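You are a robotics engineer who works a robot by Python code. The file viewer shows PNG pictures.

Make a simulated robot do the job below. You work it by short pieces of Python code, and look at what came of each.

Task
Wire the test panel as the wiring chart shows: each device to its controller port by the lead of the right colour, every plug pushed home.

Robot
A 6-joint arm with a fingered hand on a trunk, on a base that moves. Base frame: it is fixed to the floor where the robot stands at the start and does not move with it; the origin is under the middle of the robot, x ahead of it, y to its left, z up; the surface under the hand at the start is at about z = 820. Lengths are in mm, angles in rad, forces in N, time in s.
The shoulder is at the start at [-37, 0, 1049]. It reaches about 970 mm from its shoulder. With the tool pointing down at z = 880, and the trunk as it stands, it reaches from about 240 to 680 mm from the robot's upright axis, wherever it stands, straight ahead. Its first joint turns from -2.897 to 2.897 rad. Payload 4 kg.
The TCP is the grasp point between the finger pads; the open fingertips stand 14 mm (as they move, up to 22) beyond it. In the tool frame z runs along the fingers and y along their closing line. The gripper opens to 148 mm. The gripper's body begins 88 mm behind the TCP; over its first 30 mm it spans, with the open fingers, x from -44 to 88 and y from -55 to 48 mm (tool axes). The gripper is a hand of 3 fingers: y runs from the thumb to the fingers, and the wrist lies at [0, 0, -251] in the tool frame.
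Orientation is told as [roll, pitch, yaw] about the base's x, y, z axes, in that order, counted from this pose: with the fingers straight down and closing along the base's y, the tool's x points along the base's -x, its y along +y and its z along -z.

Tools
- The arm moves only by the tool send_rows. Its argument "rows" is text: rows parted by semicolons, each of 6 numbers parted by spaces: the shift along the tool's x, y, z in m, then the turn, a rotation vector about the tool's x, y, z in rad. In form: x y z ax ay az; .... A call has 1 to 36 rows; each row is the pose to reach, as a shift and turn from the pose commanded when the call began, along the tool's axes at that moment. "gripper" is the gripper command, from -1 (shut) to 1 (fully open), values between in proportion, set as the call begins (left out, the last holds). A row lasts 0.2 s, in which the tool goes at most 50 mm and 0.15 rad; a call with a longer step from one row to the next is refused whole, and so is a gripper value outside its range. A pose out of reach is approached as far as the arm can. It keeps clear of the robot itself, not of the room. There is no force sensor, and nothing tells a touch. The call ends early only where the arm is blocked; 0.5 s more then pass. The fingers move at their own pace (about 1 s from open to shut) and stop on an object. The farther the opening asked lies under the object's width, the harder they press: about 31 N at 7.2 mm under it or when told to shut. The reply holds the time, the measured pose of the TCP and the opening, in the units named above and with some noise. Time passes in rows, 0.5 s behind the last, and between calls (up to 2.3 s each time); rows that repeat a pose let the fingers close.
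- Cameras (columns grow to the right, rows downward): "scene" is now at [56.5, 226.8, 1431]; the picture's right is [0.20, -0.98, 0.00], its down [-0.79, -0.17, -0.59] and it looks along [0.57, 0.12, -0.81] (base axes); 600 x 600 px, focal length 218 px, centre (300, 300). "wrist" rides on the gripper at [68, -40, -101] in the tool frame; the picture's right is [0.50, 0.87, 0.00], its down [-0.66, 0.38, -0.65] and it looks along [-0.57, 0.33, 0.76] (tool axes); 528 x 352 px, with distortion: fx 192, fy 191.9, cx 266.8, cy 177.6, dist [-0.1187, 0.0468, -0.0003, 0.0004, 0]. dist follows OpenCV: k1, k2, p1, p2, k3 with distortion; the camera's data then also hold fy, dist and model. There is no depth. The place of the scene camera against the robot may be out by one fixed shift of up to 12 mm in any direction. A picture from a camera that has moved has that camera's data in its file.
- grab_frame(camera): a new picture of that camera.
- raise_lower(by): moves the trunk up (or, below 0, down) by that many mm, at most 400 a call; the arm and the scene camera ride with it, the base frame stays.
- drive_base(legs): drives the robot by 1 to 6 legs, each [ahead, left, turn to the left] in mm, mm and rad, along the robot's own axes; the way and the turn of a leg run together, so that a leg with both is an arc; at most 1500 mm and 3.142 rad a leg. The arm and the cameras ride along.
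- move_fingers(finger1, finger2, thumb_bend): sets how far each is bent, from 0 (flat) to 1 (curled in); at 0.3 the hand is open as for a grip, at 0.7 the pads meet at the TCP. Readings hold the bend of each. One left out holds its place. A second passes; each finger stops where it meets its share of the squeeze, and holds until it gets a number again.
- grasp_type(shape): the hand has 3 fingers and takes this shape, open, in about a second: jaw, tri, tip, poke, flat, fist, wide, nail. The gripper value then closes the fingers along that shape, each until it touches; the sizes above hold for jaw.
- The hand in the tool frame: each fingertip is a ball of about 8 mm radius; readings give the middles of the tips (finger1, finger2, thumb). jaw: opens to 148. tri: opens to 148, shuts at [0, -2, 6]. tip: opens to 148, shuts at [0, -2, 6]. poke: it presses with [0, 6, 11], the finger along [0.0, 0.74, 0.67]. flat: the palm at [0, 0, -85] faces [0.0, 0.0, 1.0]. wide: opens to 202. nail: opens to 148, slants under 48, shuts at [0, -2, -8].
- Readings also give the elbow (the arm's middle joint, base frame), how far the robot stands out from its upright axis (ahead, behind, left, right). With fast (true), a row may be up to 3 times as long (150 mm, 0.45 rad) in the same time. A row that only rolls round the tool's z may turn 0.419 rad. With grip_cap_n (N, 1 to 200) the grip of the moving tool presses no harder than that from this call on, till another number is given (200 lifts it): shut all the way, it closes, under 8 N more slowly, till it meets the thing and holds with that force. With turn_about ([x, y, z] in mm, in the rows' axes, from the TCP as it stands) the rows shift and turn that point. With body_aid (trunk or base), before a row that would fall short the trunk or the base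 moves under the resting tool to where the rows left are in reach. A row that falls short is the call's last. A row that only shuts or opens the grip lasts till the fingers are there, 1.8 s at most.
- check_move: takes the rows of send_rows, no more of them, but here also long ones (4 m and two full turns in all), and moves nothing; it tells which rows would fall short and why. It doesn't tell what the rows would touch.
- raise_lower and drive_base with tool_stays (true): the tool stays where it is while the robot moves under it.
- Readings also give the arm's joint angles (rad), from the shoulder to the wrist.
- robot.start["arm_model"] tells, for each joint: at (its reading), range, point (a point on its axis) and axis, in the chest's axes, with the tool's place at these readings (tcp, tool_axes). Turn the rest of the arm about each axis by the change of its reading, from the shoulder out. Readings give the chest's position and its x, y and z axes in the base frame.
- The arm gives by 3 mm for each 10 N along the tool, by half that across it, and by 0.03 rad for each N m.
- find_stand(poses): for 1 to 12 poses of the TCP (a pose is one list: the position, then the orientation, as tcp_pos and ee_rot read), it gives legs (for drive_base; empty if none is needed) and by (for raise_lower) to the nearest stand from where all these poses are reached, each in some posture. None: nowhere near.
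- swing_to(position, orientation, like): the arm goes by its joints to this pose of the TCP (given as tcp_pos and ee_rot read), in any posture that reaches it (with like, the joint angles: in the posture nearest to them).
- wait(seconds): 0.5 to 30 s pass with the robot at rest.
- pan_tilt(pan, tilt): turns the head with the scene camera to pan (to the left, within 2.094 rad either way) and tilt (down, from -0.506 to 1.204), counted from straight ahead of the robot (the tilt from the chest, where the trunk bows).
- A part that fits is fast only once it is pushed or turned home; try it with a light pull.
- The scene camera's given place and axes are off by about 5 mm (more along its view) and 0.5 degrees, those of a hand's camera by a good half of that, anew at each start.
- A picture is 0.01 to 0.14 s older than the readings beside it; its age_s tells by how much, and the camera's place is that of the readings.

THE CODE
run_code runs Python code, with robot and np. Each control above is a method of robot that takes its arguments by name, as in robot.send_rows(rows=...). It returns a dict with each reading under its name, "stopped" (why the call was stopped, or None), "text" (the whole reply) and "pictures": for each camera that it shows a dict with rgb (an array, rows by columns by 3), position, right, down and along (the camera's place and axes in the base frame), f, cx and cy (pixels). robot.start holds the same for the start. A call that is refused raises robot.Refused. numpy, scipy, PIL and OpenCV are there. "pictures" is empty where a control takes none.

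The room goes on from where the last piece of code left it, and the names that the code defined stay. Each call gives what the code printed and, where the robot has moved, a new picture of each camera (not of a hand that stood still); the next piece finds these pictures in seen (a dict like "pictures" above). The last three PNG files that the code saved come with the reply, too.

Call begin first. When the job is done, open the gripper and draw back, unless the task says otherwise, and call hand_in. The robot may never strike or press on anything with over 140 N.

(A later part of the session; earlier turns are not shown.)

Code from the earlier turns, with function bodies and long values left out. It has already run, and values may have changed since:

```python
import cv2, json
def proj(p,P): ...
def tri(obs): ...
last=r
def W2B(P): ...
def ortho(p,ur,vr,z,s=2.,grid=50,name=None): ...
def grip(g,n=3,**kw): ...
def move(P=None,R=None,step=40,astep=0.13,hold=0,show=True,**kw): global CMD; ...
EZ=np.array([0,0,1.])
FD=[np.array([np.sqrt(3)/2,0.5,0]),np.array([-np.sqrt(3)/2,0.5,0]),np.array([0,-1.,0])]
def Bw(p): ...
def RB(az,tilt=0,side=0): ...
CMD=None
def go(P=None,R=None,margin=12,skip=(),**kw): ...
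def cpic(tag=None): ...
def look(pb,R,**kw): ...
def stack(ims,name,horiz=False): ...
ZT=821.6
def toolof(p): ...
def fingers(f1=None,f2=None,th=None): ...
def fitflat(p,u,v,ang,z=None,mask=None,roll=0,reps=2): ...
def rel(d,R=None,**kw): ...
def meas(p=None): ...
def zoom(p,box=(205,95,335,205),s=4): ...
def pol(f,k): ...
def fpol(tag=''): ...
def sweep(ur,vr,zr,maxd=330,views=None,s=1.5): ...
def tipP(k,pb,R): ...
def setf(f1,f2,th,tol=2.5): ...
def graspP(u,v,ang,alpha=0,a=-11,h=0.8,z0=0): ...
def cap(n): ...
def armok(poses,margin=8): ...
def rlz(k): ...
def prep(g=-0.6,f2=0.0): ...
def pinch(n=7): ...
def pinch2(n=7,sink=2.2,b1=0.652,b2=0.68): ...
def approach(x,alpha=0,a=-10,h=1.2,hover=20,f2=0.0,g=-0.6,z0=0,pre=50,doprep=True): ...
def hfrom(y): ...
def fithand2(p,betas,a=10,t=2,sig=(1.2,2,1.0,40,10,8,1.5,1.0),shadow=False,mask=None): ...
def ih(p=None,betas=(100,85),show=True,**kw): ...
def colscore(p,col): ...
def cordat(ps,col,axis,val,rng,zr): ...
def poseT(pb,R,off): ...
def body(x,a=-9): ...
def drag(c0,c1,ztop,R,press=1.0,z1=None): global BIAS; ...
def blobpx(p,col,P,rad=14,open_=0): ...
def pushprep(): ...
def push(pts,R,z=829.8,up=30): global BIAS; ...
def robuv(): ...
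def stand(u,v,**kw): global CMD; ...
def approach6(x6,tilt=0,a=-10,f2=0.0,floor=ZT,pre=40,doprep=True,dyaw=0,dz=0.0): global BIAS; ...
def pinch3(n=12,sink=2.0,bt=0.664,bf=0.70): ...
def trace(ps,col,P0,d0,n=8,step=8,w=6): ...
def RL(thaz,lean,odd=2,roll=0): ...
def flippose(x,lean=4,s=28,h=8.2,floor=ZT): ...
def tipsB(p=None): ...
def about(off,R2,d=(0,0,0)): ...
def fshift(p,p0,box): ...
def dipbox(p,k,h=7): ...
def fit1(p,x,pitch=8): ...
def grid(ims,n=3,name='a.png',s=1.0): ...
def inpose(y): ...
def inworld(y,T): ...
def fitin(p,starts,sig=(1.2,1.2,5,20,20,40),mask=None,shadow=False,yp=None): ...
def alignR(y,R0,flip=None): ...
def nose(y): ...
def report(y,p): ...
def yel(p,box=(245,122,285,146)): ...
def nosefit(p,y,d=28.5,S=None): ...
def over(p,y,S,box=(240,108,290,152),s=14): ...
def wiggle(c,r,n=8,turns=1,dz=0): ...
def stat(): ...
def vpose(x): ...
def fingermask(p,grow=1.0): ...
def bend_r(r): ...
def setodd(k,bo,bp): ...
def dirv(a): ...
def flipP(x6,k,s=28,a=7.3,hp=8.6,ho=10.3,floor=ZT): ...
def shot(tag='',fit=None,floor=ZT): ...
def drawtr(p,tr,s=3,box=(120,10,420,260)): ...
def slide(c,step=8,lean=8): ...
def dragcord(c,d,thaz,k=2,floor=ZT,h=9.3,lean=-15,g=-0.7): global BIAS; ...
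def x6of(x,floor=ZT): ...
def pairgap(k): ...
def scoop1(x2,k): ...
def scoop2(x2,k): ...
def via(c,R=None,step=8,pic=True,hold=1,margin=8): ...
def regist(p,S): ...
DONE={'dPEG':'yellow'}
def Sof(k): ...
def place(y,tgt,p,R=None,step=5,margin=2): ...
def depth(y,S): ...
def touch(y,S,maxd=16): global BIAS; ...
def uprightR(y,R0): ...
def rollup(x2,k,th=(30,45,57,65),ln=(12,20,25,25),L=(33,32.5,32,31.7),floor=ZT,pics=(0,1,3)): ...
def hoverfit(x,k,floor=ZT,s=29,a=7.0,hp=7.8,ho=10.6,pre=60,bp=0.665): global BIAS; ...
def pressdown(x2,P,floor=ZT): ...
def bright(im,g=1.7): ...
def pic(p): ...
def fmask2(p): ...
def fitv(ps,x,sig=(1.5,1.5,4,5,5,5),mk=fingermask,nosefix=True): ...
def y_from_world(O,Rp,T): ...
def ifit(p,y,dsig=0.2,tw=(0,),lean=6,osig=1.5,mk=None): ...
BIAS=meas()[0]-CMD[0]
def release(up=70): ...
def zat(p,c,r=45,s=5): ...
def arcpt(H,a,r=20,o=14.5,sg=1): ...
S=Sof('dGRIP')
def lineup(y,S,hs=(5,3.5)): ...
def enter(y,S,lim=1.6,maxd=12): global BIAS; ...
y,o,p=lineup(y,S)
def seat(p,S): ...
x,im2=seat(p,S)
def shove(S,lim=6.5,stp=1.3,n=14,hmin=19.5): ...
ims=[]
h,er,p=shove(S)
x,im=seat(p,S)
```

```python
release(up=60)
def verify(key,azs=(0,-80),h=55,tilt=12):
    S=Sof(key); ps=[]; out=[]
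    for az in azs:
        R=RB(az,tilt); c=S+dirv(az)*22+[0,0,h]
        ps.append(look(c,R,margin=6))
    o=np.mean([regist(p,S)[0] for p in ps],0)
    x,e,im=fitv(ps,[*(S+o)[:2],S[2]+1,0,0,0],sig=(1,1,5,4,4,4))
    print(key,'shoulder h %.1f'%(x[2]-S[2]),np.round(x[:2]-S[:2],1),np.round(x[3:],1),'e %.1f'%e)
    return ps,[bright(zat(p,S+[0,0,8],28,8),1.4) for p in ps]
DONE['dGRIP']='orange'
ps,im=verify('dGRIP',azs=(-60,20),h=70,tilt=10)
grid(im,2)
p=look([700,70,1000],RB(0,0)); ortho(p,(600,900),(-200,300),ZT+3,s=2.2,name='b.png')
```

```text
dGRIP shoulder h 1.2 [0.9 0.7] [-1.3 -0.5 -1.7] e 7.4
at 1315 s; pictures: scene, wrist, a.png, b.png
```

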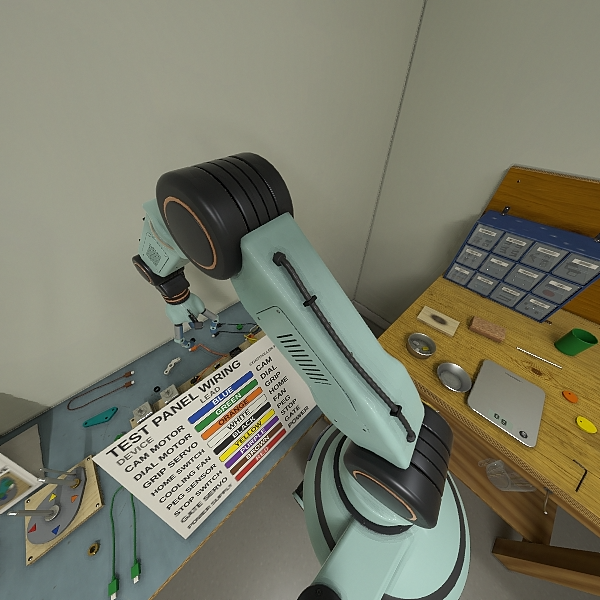

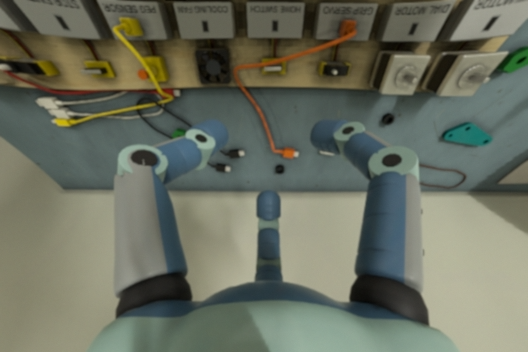

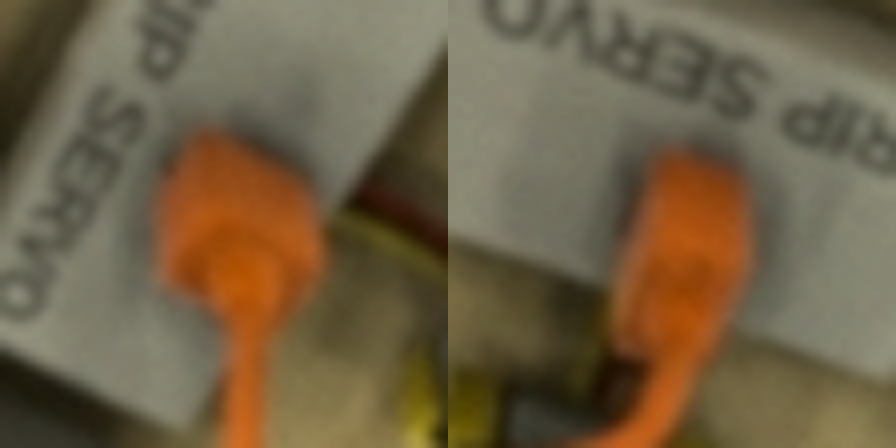

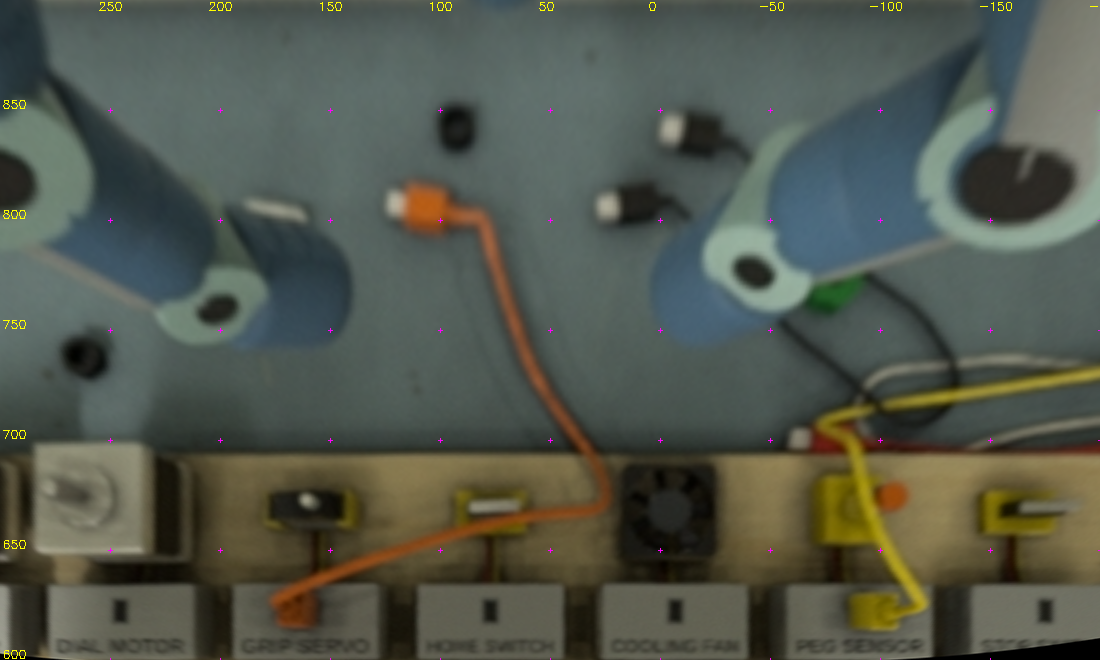

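```python
def views(c,azs,h=62,tilt=8,off=25):
    return [look(np.array([c[0],c[1],c[2]+h])+dirv(az)*off,RB(az,tilt),margin=6) for az in azs]
ps=views([800,90,ZT],(0,-70,50))
x,e,im=fitflat(ps[0],806,114,84,mask=fingermask(ps[0]),reps=3); print(x,e)
H=x[:2]-26*dirv(x[2])[:2]
grid([zat(q,[*H,ZT+8],45,6) for q in ps],3)
```

```text
[804.8 115.7  79.8] 6.163648151902357
at 1323 s; pictures: scene, wrist, a.png
```

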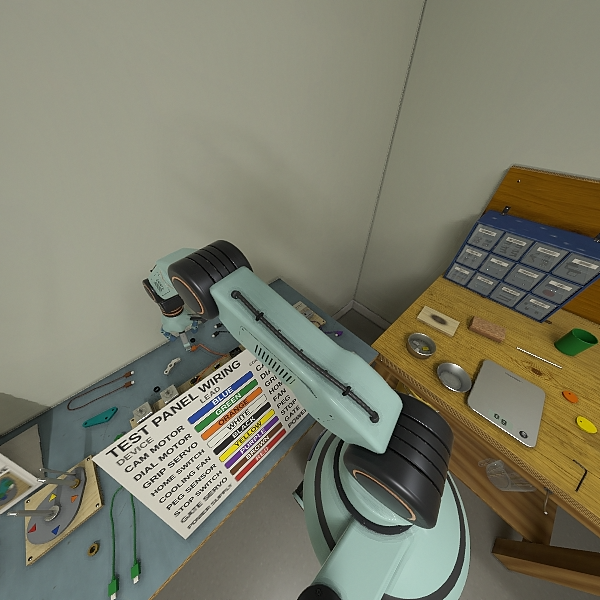

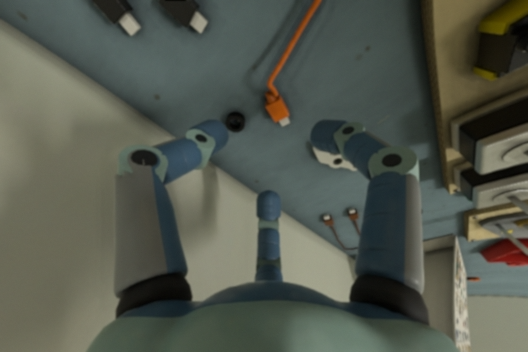

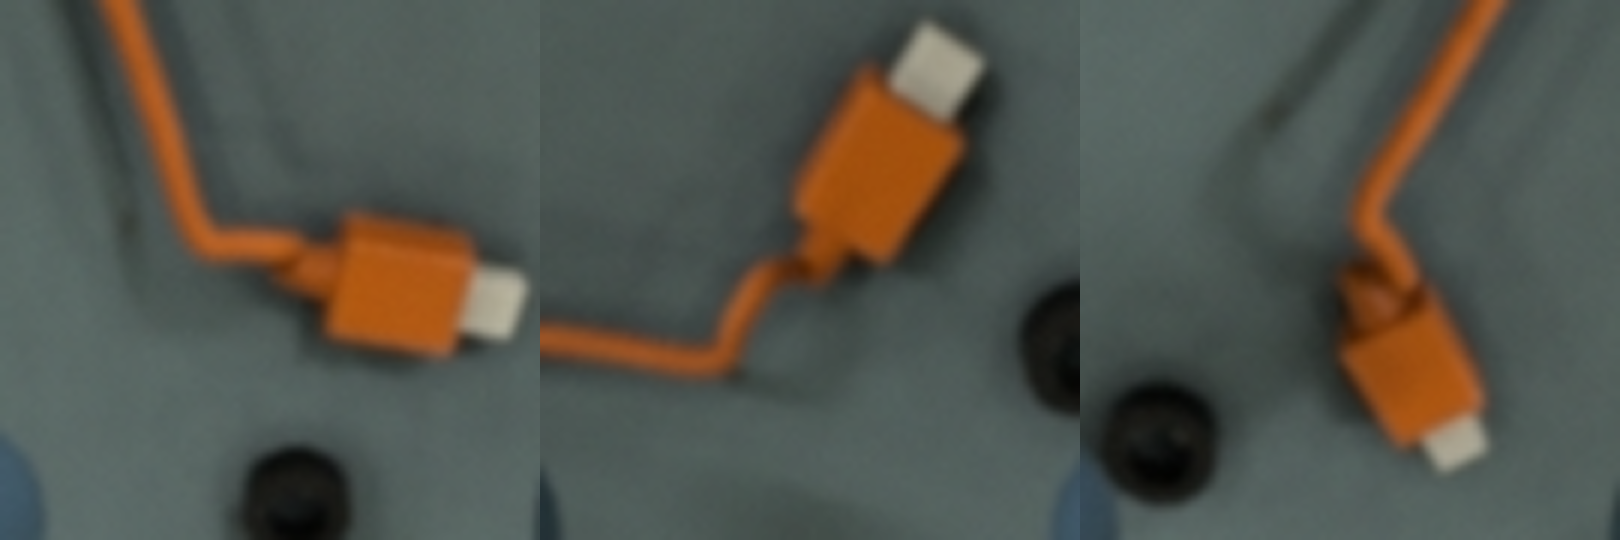

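```python
def unz(p,c,r,s,xy):
    q=proj(p,Bw(c)).astype(int); x0=int(np.clip(q[0]-r,0,528-2*r)); y0=int(np.clip(q[1]-r,0,352-2*r)); return (x0+(xy[0]+.5)/s-.5,y0+(xy[1]+.5)/s-.5)
c=[*H,ZT+8]
for nm,pts in dict(K1=[(295,243),(770-540,268),(1412-1080,287)],K2=[(207,243),(722-540,363),(1367-1080,215)],H=[(283,272),(820-540,270),(1355-1080,283)]).items():
    r=tri([(p,*unz(p,c,45,6,q)) for p,q in zip(ps,pts)]); print(nm,r)
print(H)
```

```text
K1 (array([760.9, 240.6, 837.7]), [[0.2, 0.8], [-0.1, -0.1], [0.2, -0.6]])
K2 (array([760.8, 228.7, 842.4]), [[-1.1, 0.5], [-0.0, -0.8], [0.4, 0.3]])
H (array([768.8, 240.4, 829.2]), [[-0.0, 0.6], [0.1, -0.1], [0.4, -0.5]])
[800.2  90.1]
at 1323 s; pictures: none, as the robot has not moved
```

```python
tr=trace(ps,'orange',[790.3,80.9,842.4],[-1,-0.3,0.1],n=8,step=8,w=4); print(tr.round(1))
print([ (r,round(bend_r(r),3)) for r in (9,15,25,35,45,55,65,75)])
```

```text
[[790.1  81.2 841.3   3.    0.8]
 [782.7  77.7 840.4   3.    0.7]
 [775.   75.4 838.2   3.    0.7]
 [767.6  72.8 836.3   3.    0.8]
 [760.3  70.2 834.4   3.    0.8]
 [752.8  67.5 833.5   3.    0.8]
 [745.2  64.8 833.2   3.    0.8]
 [737.9  61.3 832.7   1.    0.8]]
[(9, 0.694), (15, 0.661), (25, 0.608), (35, 0.555), (45, 0.501), (55, 0.447), (65, 0.392), (75, 0.338)]
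at 1323 s; pictures: none, as the robot has not moved
```

```python
ims=[]; k=0
C=np.array([764.5,73.3,ZT+13.5]); B=np.array([803.2,106.8,ZT+14.3]); D=np.linalg.norm(B-C); ang=np.degrees(np.arctan2(*(B-C)[1::-1]))
R=RL(ang,np.degrees(np.arcsin((B-C)[2]/D)),k); m=-FD[k]*4.7+EZ*6; P=poseT(C,R,m)
go(P+[0,0,60],R,show=False,margin=5); grip(-0.65,3,grip_cap_n=200); setodd(k,bend_r(D-4.7),0.645)
go(P+[0,0,22],R,hold=2,show=False,margin=4); p=cpic(); Pt,Rt=toolof(p); d=P-Pt; d[2]=P[2]-meas(p)[0][2]
ims.append(zoom(p,(200,95,360,215),3.5))
go(CMD[0]+d,R,step=3,hold=2,show=False,margin=-2,grip_cap_n=10); p=cpic(); ims.append(zoom(p,(200,95,360,215),3.5)); print(np.round(tipsB(p)-[0,0,ZT],1))
setodd(k,None,0.70); p=cpic(); ims.append(zoom(p,(200,95,360,215),3.5)); print(pairgap(k),np.round(tipsB(p)-[0,0,ZT],1))
grid(ims,3)
```

```text
[[803.7 108.7  17.8]
 [771.4  59.   15.3]
 [751.3  84.1  16.4]]
15.8 [[804.6 108.9  18.4]
 [770.2  67.   15.3]
 [761.4  80.1  15.9]]
at 1333 s; pictures: scene, wrist, a.png
```

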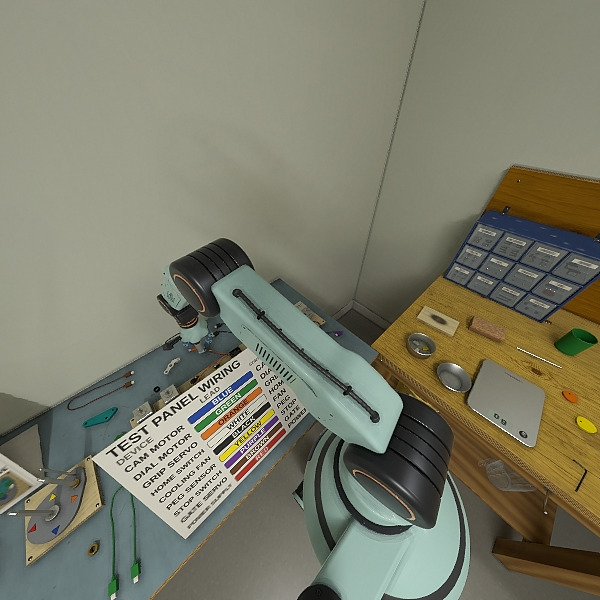

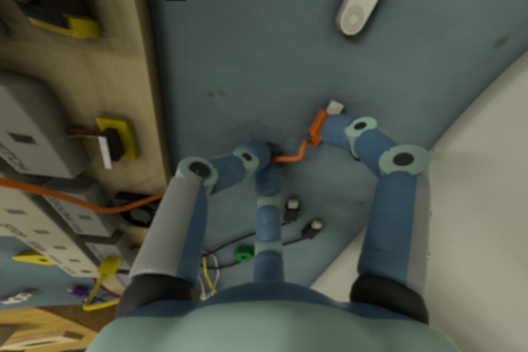

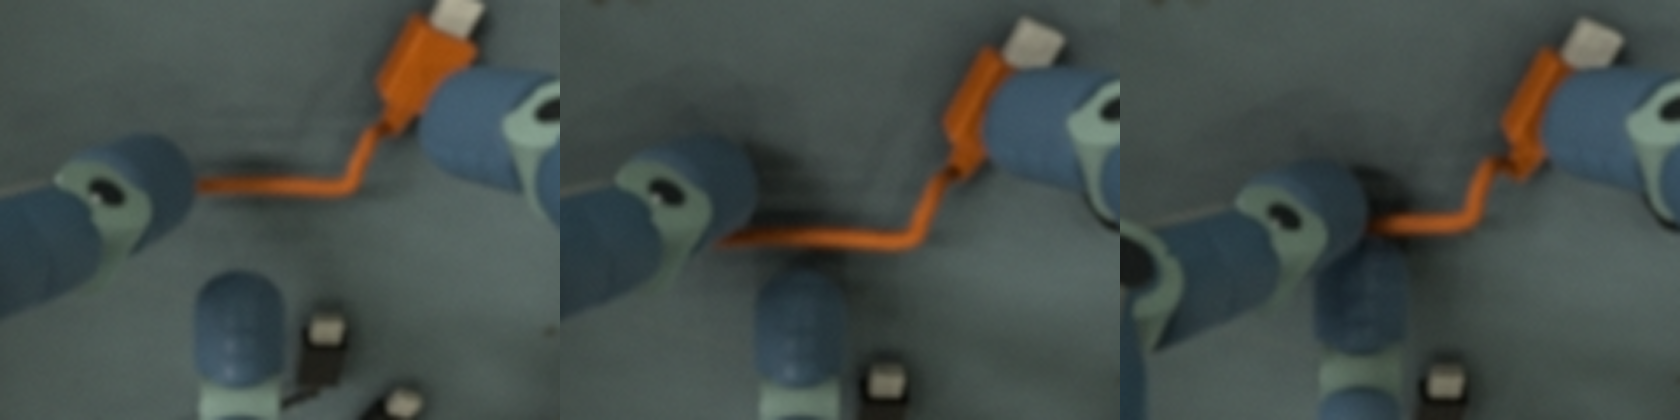

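```python
ims=[]
for r in (53,59,65):
    setodd(k,bend_r(r),None); p=cpic(); ims.append(zoom(p,(215,85,395,215),3)); print(pairgap(k),np.round(tipsB(p)-[0,0,ZT],1).tolist())
grid(ims,3)
```

```text
14.5 [[813.8, 116.9, 15.3], [770.2, 68.2, 12.6], [760.9, 79.2, 13.5]]
14.5 [[813.0, 116.4, 14.5], [770.1, 68.2, 12.4], [760.8, 79.2, 13.4]]
14.5 [[817.3, 118.6, 14.3], [770.1, 68.1, 12.3], [760.7, 79.2, 13.3]]
at 1337 s; pictures: scene, wrist, a.png
```

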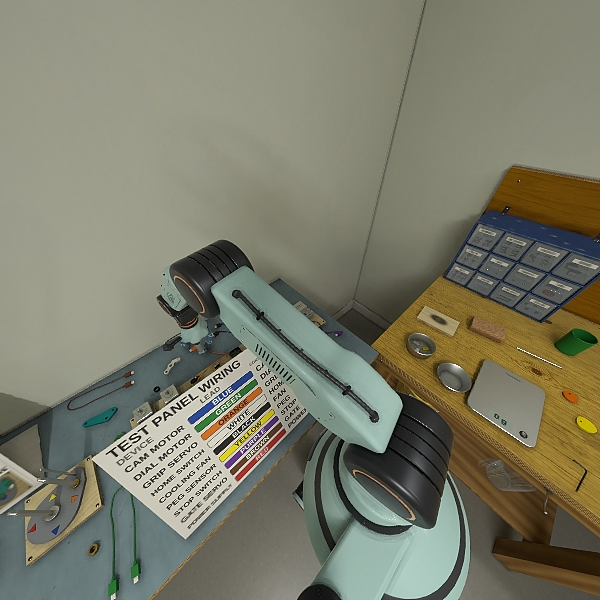

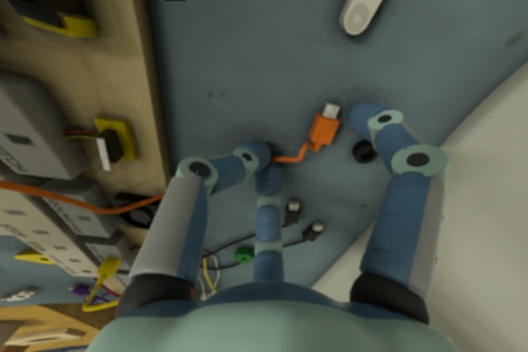

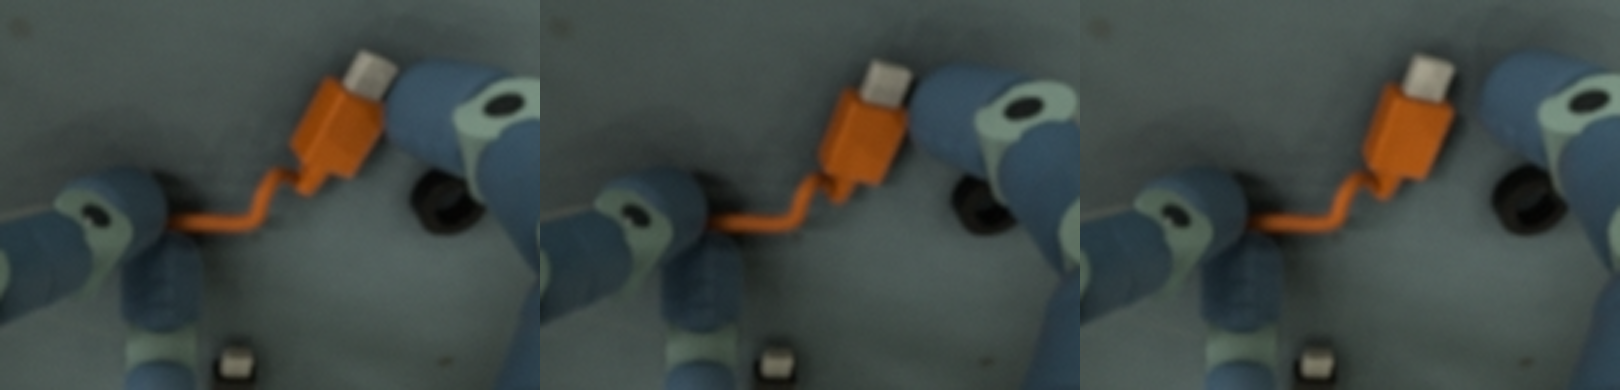

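```python
ims=[]
setodd(k,None,0.655); p=cpic(); ims.append(zoom(p,(215,85,395,215),3))
move(*about(m,RL(ang,12,k),(0,0,-4.0)),astep=0.05,step=2,hold=2,show=False); p=cpic(); print(np.round(tipsB(p)-[0,0,ZT],1).tolist()); ims.append(zoom(p,(215,85,395,215),3))
setodd(k,None,0.695); p=cpic(); ims.append(zoom(p,(215,85,395,215),3)); print(pairgap(k),np.round(tipsB(p)-[0,0,ZT],1).tolist())
grid(ims,3)
```

```text
[[817.8, 117.1, 23.3], [772.2, 59.1, 9.1], [753.7, 81.5, 7.5]]
17.1 [[817.2, 116.8, 22.7], [770.7, 66.4, 8.3], [760.2, 79.8, 7.5]]
at 1341 s; pictures: scene, wrist, a.png
```

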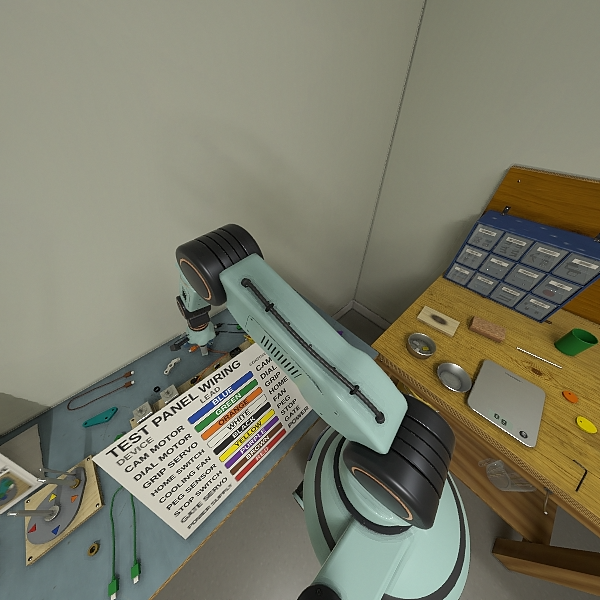

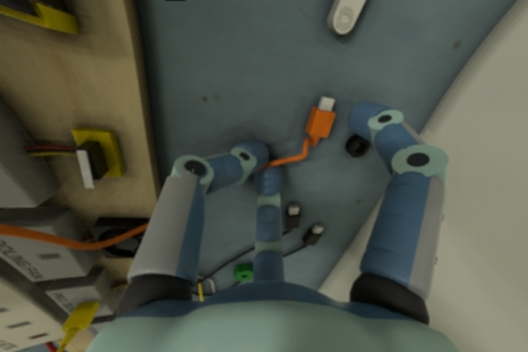

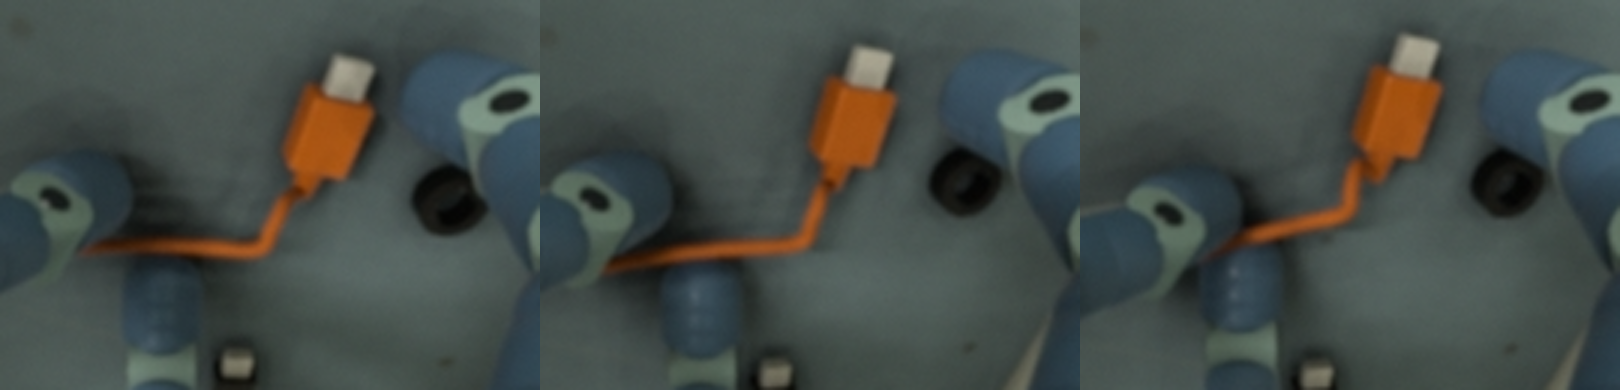

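```python
ims=[]
rel([0,0,3],step=2,show=False)
for i in range(2):
    go(CMD[0]+Bw([-17,2,0]),step=4,show=False,margin=2); p=cpic(); ims.append(zoom(p,(215,85,395,215),3)); print(pairgap(k))
setodd(k,None,0.655); rel([0,0,40],step=8,show=False); grip(-0.3,3,grip_cap_n=200)
ps=views([765,90,ZT],(0,-80,50))
grid(ims,3)
stack([ortho(q,(690,850),(20,170),ZT+4,s=3.5,grid=20) for q in ps],'b.png',True)
```

```text
17.1
17.1
at 1358 s; pictures: scene, wrist, a.png, b.png
```

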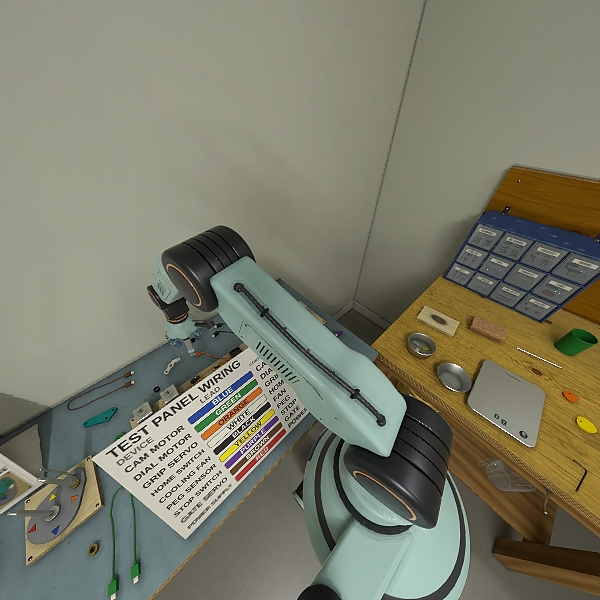

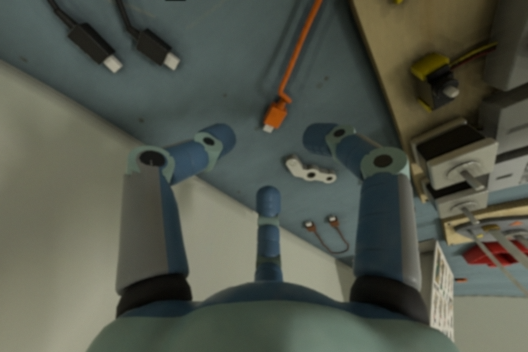

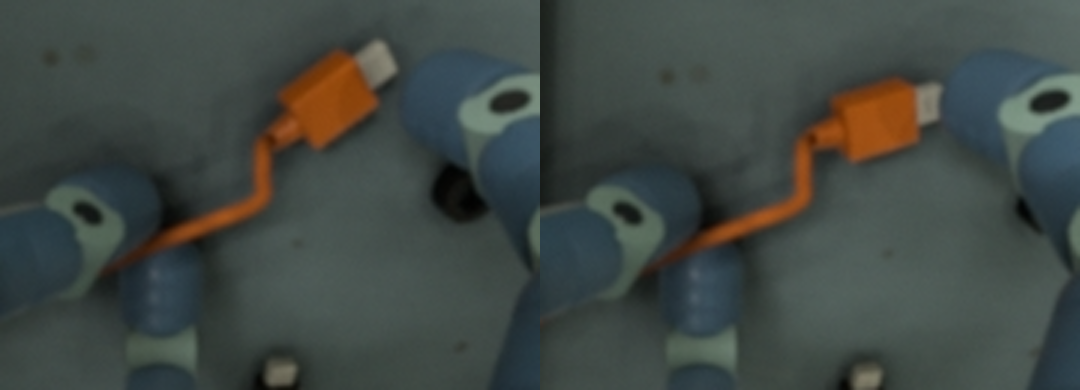

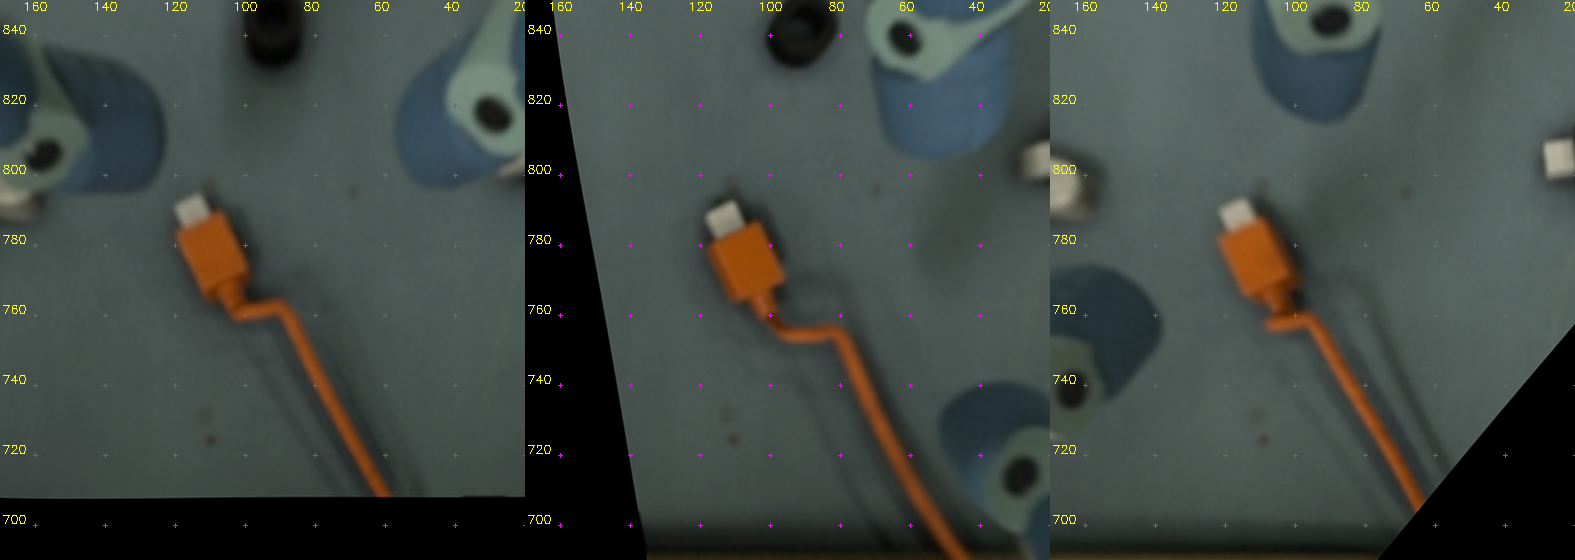

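```python
ims=[]; k=0
x2,P=hoverfit((785,112,24),k,s=27,hp=8.2,bp=0.57)
x6=pressdown(x2,P)
for b in (0.62,0.66):
    setodd(k,None,b); shot('pair gap %s'%pairgap(k))
grid(ims,2)
```

```text
fit [782.1 112.9  25.7] 6.6
resid [-1.2 -0.4 -7.2]
down h [11.7  7.6  8.1] slide -0.6 pitch 9 tips along [  9.2 -37.4 -36.5]
pair gap 48.1 [12.3  7.5  8.6] [0.58, 0.56, 0.62] 
pair gap 43.1 [11.1  7.6  8.6] [0.58, 0.57, 0.66]
at 1371 s; pictures: scene, wrist, a.png
```

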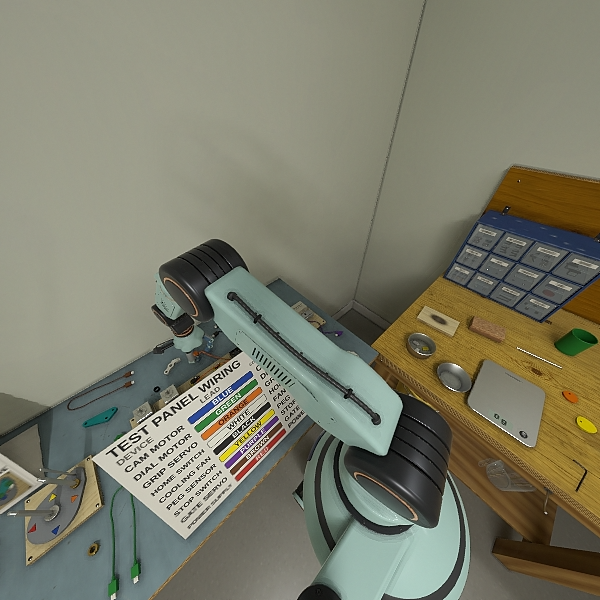

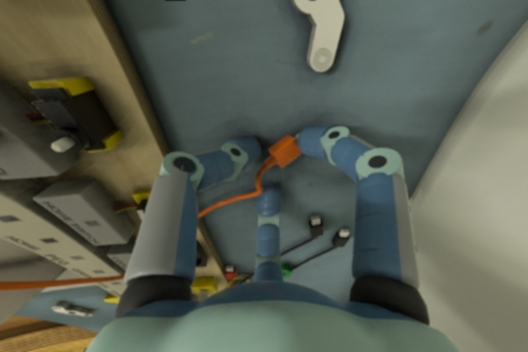

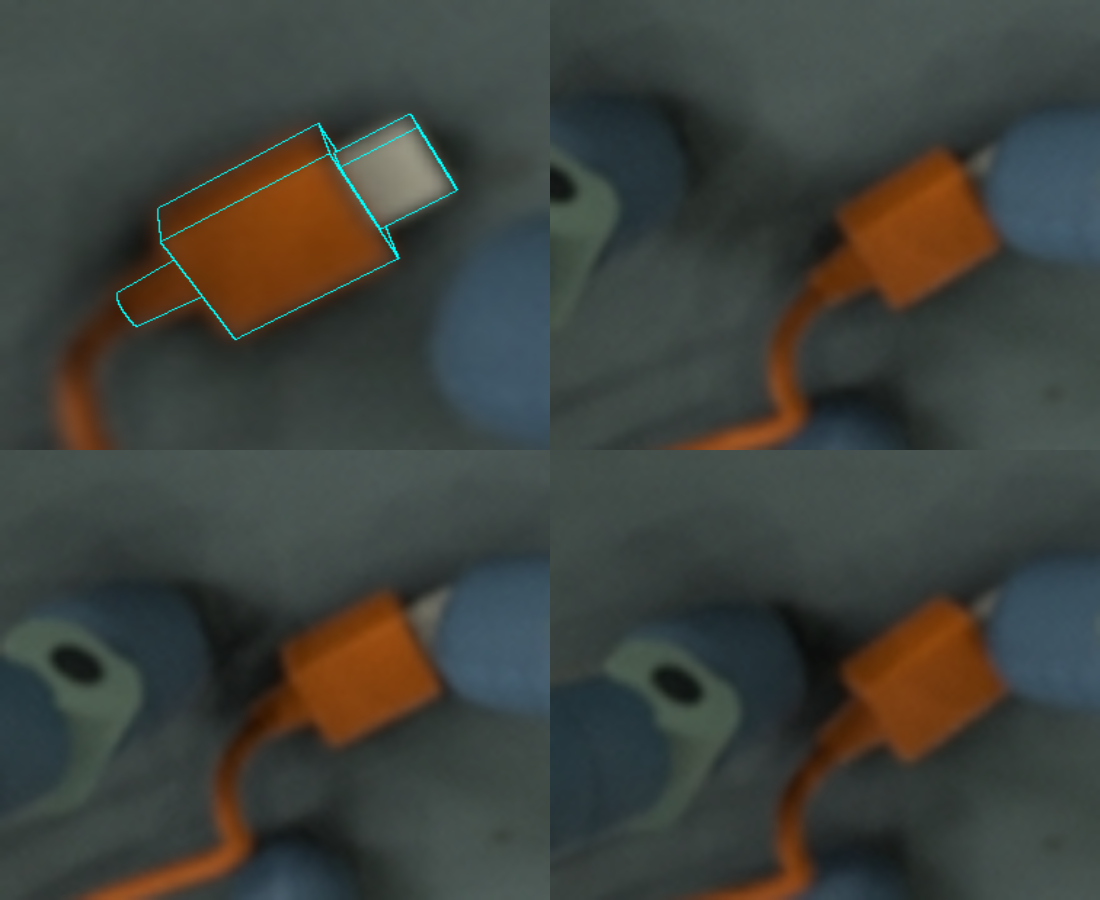

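```python
ims=[]
fo=np.array(last['fingertips'][k])
move(*about(fo,RL(x2[2],2.0,k)),astep=0.02,step=1,hold=2,show=False); shot('freed')
fingers(None,0.63,None); shot('gap %s'%pairgap(k))
fingers(None,0.665,None); shot('gap %s'%pairgap(k))
grid(ims,3)
```

```text
freed [10.4  9.8  8.3] [0.58, 0.57, 0.66] 
gap 31.0 [10.2  9.6  8.1] [0.58, 0.63, 0.66] 
gap 28.7 [10.2  8.2  9.1] [0.58, 0.66, 0.66]
at 1374 s; pictures: scene, wrist, a.png
```

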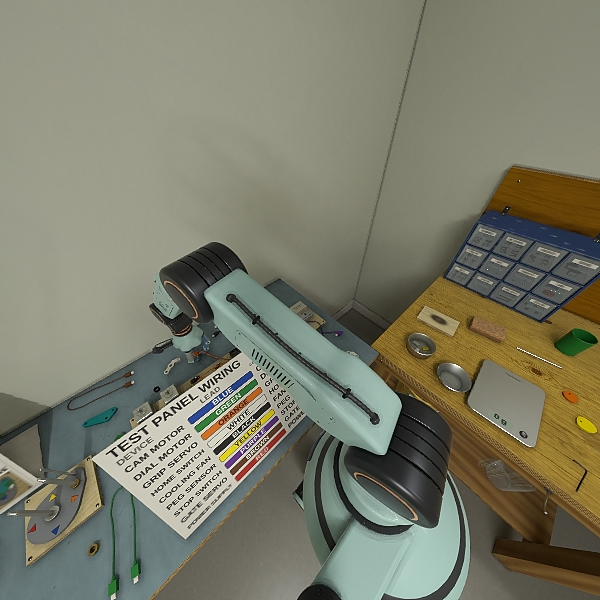

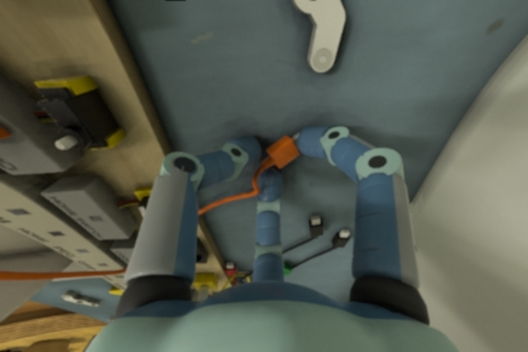

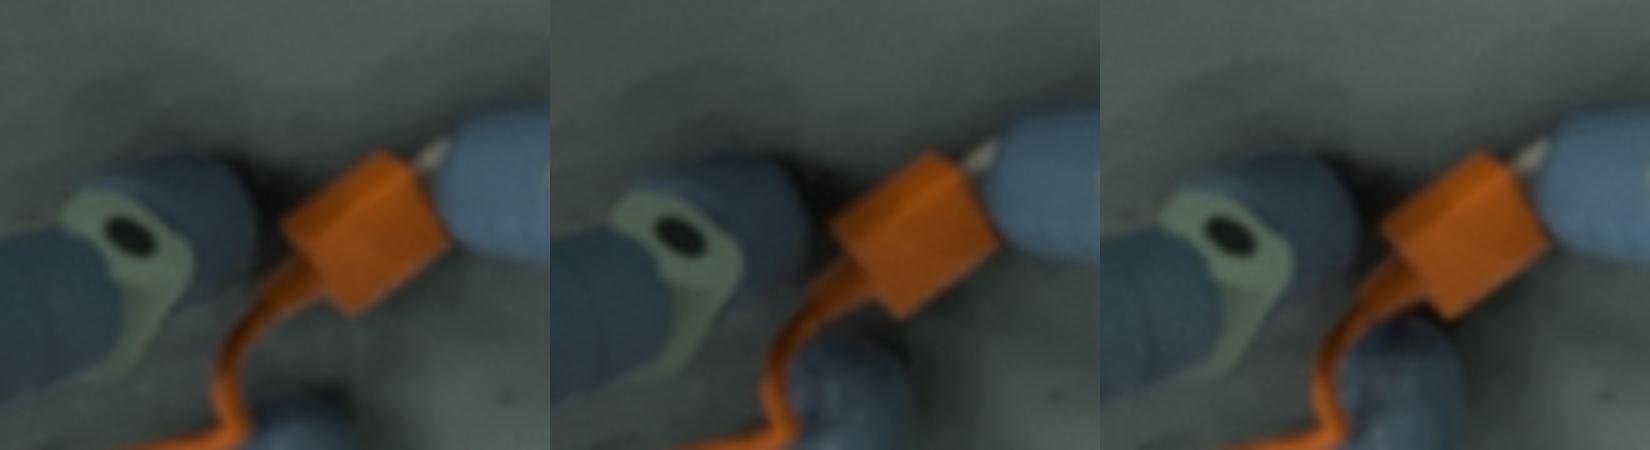

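```python
ims=[]
setodd(k,None,0.69); shot('pair gap %s'%pairgap(k))
scoop1(x2,k)
dn=Bw(dirv(x2[2]))
rel(dn*3+[0,0,6],step=2,show=False); setodd(k,0.665,None); shot('a2 gap %s'%pairgap(k))
grid(ims,2)
```

```text
pair gap 14.8 [10.1  9.4 10. ] [0.58, 0.7, 0.68] 
10 gap 17.4 [16.9 11.4 10.8] [0.58, 0.69, 0.69] 
a gap 17.4 [32.4 20.9 20.2] [0.63, 0.69, 0.69] 
a2 gap 17.4 [35.6 26.4 25.8] [0.66, 0.69, 0.69]
at 1383 s; pictures: scene, wrist, a.png
```

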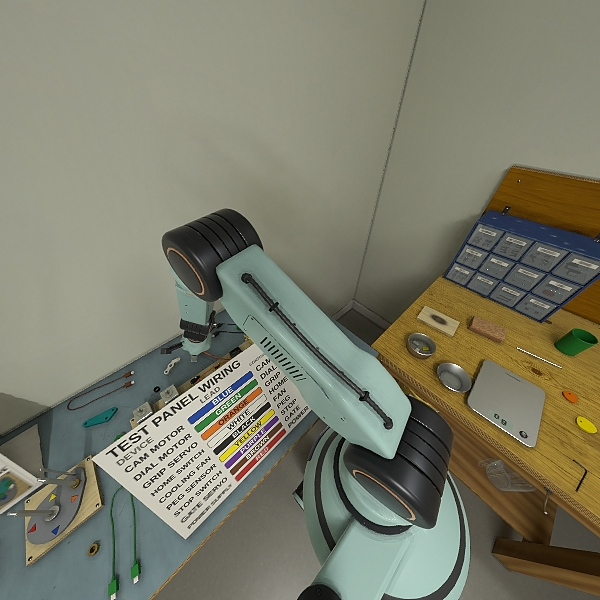

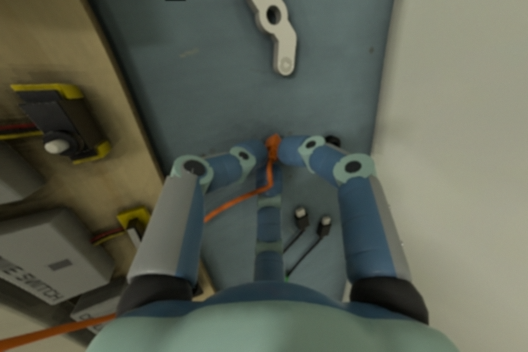

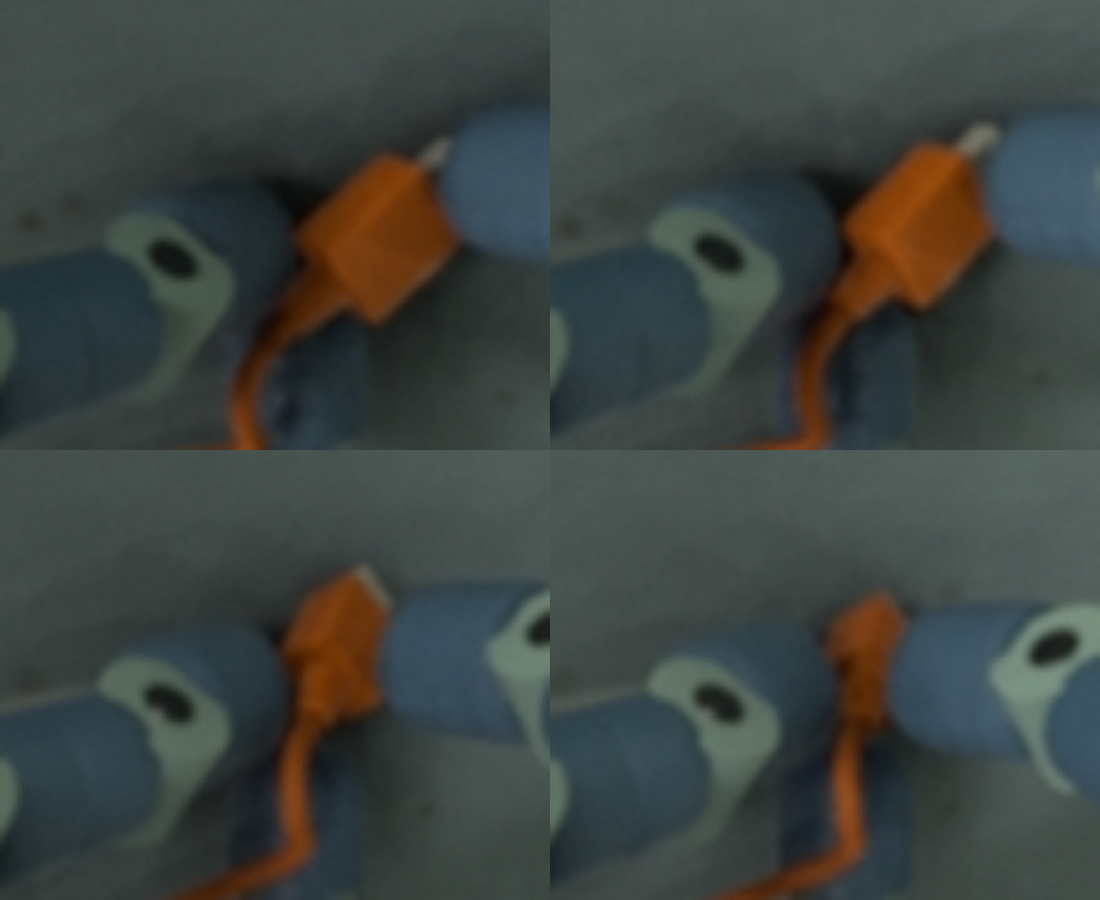

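```python
ims=[]
def finish(x2,k,fw=2):
    dn=Bw(dirv(x2[2]))
    rel(dn*fw+[0,0,4],step=2,show=False); setodd(k,0.685,None); shot('b')
    grip(-0.96,4,grip_cap_n=200); shot('c')
    rel([0,0,12],step=3,show=False)
    move(*about([0,0,6],RL(x2[2],4,k),(0,0,20)),astep=0.06,hold=2,show=False); p=shot('held')
    t0={0:-60,2:0,1:60}[k]
    y,e,im,al=fitin(p,[(0,0,d,FD[k][0]*l,FD[k][1]*l,t0+t) for d in (23,27) for l in (0,10) for t in (-15,15)],mask=fmask2(p))
    for a in al[:4]: print(a)
    ims.append(cv2.resize(im[:,:im.shape[1]//2],(550,450))); print(report(y,p)); return y,p
y,p=finish(x2,k,fw=0)
grid(ims,2)
```

```text
b [37.5 30.3 29.6] [0.68, 0.69, 0.69] 
c [36.8 30.4 29.7] [0.69, 0.69, 0.69] 
held [65.3 64.1 64.3] [0.69, 0.69, 0.69] 
(np.float64(7.1), [0.1, -0.0, 30.5, -7.7, 5.6, -66.8])
(np.float64(7.2), [0.1, -0.2, 30.4, -7.7, 5.7, -65.5])
(np.float64(7.2), [0.2, -0.2, 30.5, -7.9, 5.7, -65.5])
(np.float64(7.2), [0.5, -0.3, 29.3, -7.8, 5.5, -66.3])
(array([769.7,  99.6, 848.3]), 'lean u,v', array([ 4. , -7.7]), 'yaw', np.float64(-57.7))
at 1390 s; pictures: scene, wrist, a.png
```

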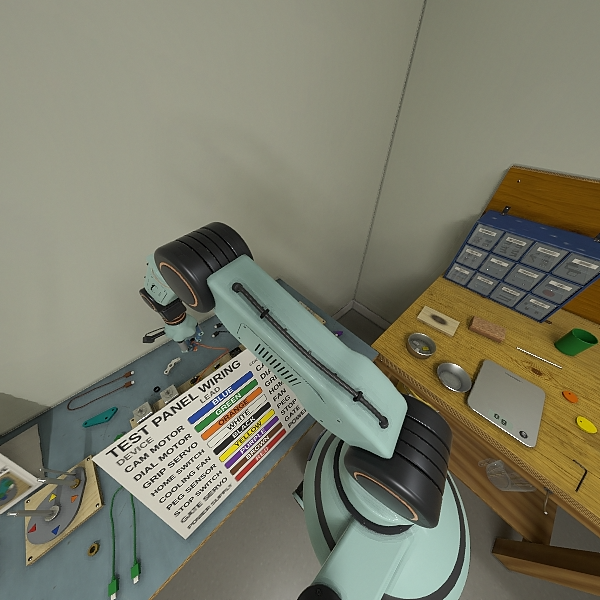

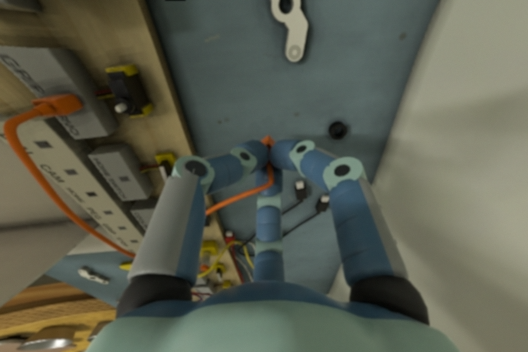

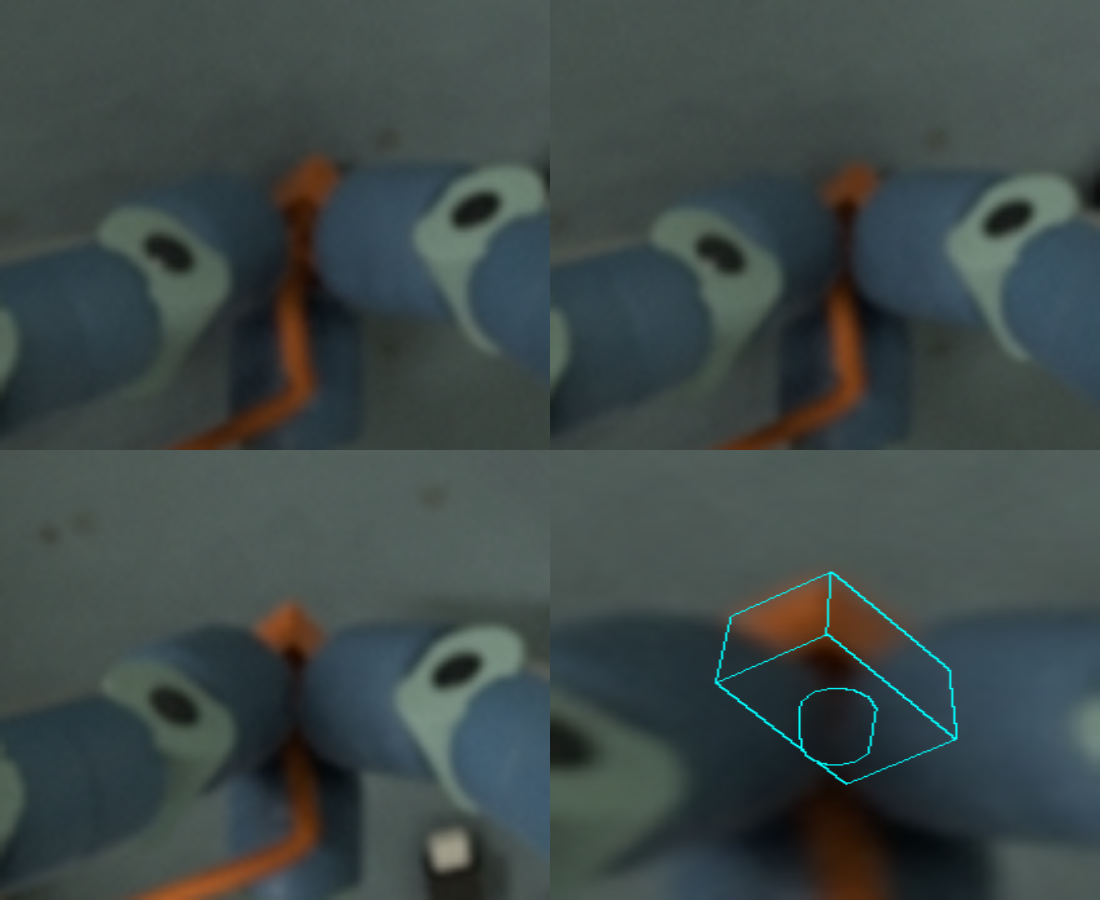

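```python
ims=[]
def calib(y,S,d0=None):
    p=cpic(); y=np.array(y,float)
    if d0: y[2]=d0
    y,im=ifit(p,y,dsig=0.3)
    p=place(y,S+[0,0,10],p,uprightR(y,CMD[1])); y,im=ifit(p,y); pic(p)
    p=place(y,S+[0,0,6],p,uprightR(y,CMD[1])); y,im=ifit(p,y)
    y=touch(y,S); p=cpic(); y,im=ifit(p,y); pic(p); ims.append(cv2.resize(im[:,:im.shape[1]//2],(420,420))); return y,p
y,p=calib([0,0,26,-8,5.6,-66],np.array([765,95,ZT]))
grid(ims,3)
```

```text
fit [  1.5  -1.1  26.   -7.9   5.8 -64.8] 6.7 [769.4 101.9 852.9] lean u,v [ 4. -8.] yaw -59.7
fit [  1.   -0.7  26.  -10.4   5.6 -66.7] 6.8 [764.2  94.  830.7] lean u,v [-1.3 -1.8] yaw -57.6
fit [  1.5  -0.5  26.   -9.4   6.9 -69.4] 6.3 [765.4  95.  827.4] lean u,v [1.5 0.4] yaw -55.2
touch [(np.float64(5.5), np.float64(1.4)), (np.float64(3.0), np.float64(0.5)), (np.float64(2.6), np.float64(1.8)), (np.float64(2.3), np.float64(3.1))] d 28.7
fit [  0.9  -0.3  28.7  -9.7   6.3 -70.1] 6.3 [764.3  95.5 825.7] lean u,v [0.7 0.5] yaw -54.4
at 1397 s; pictures: scene, wrist, a.png
```

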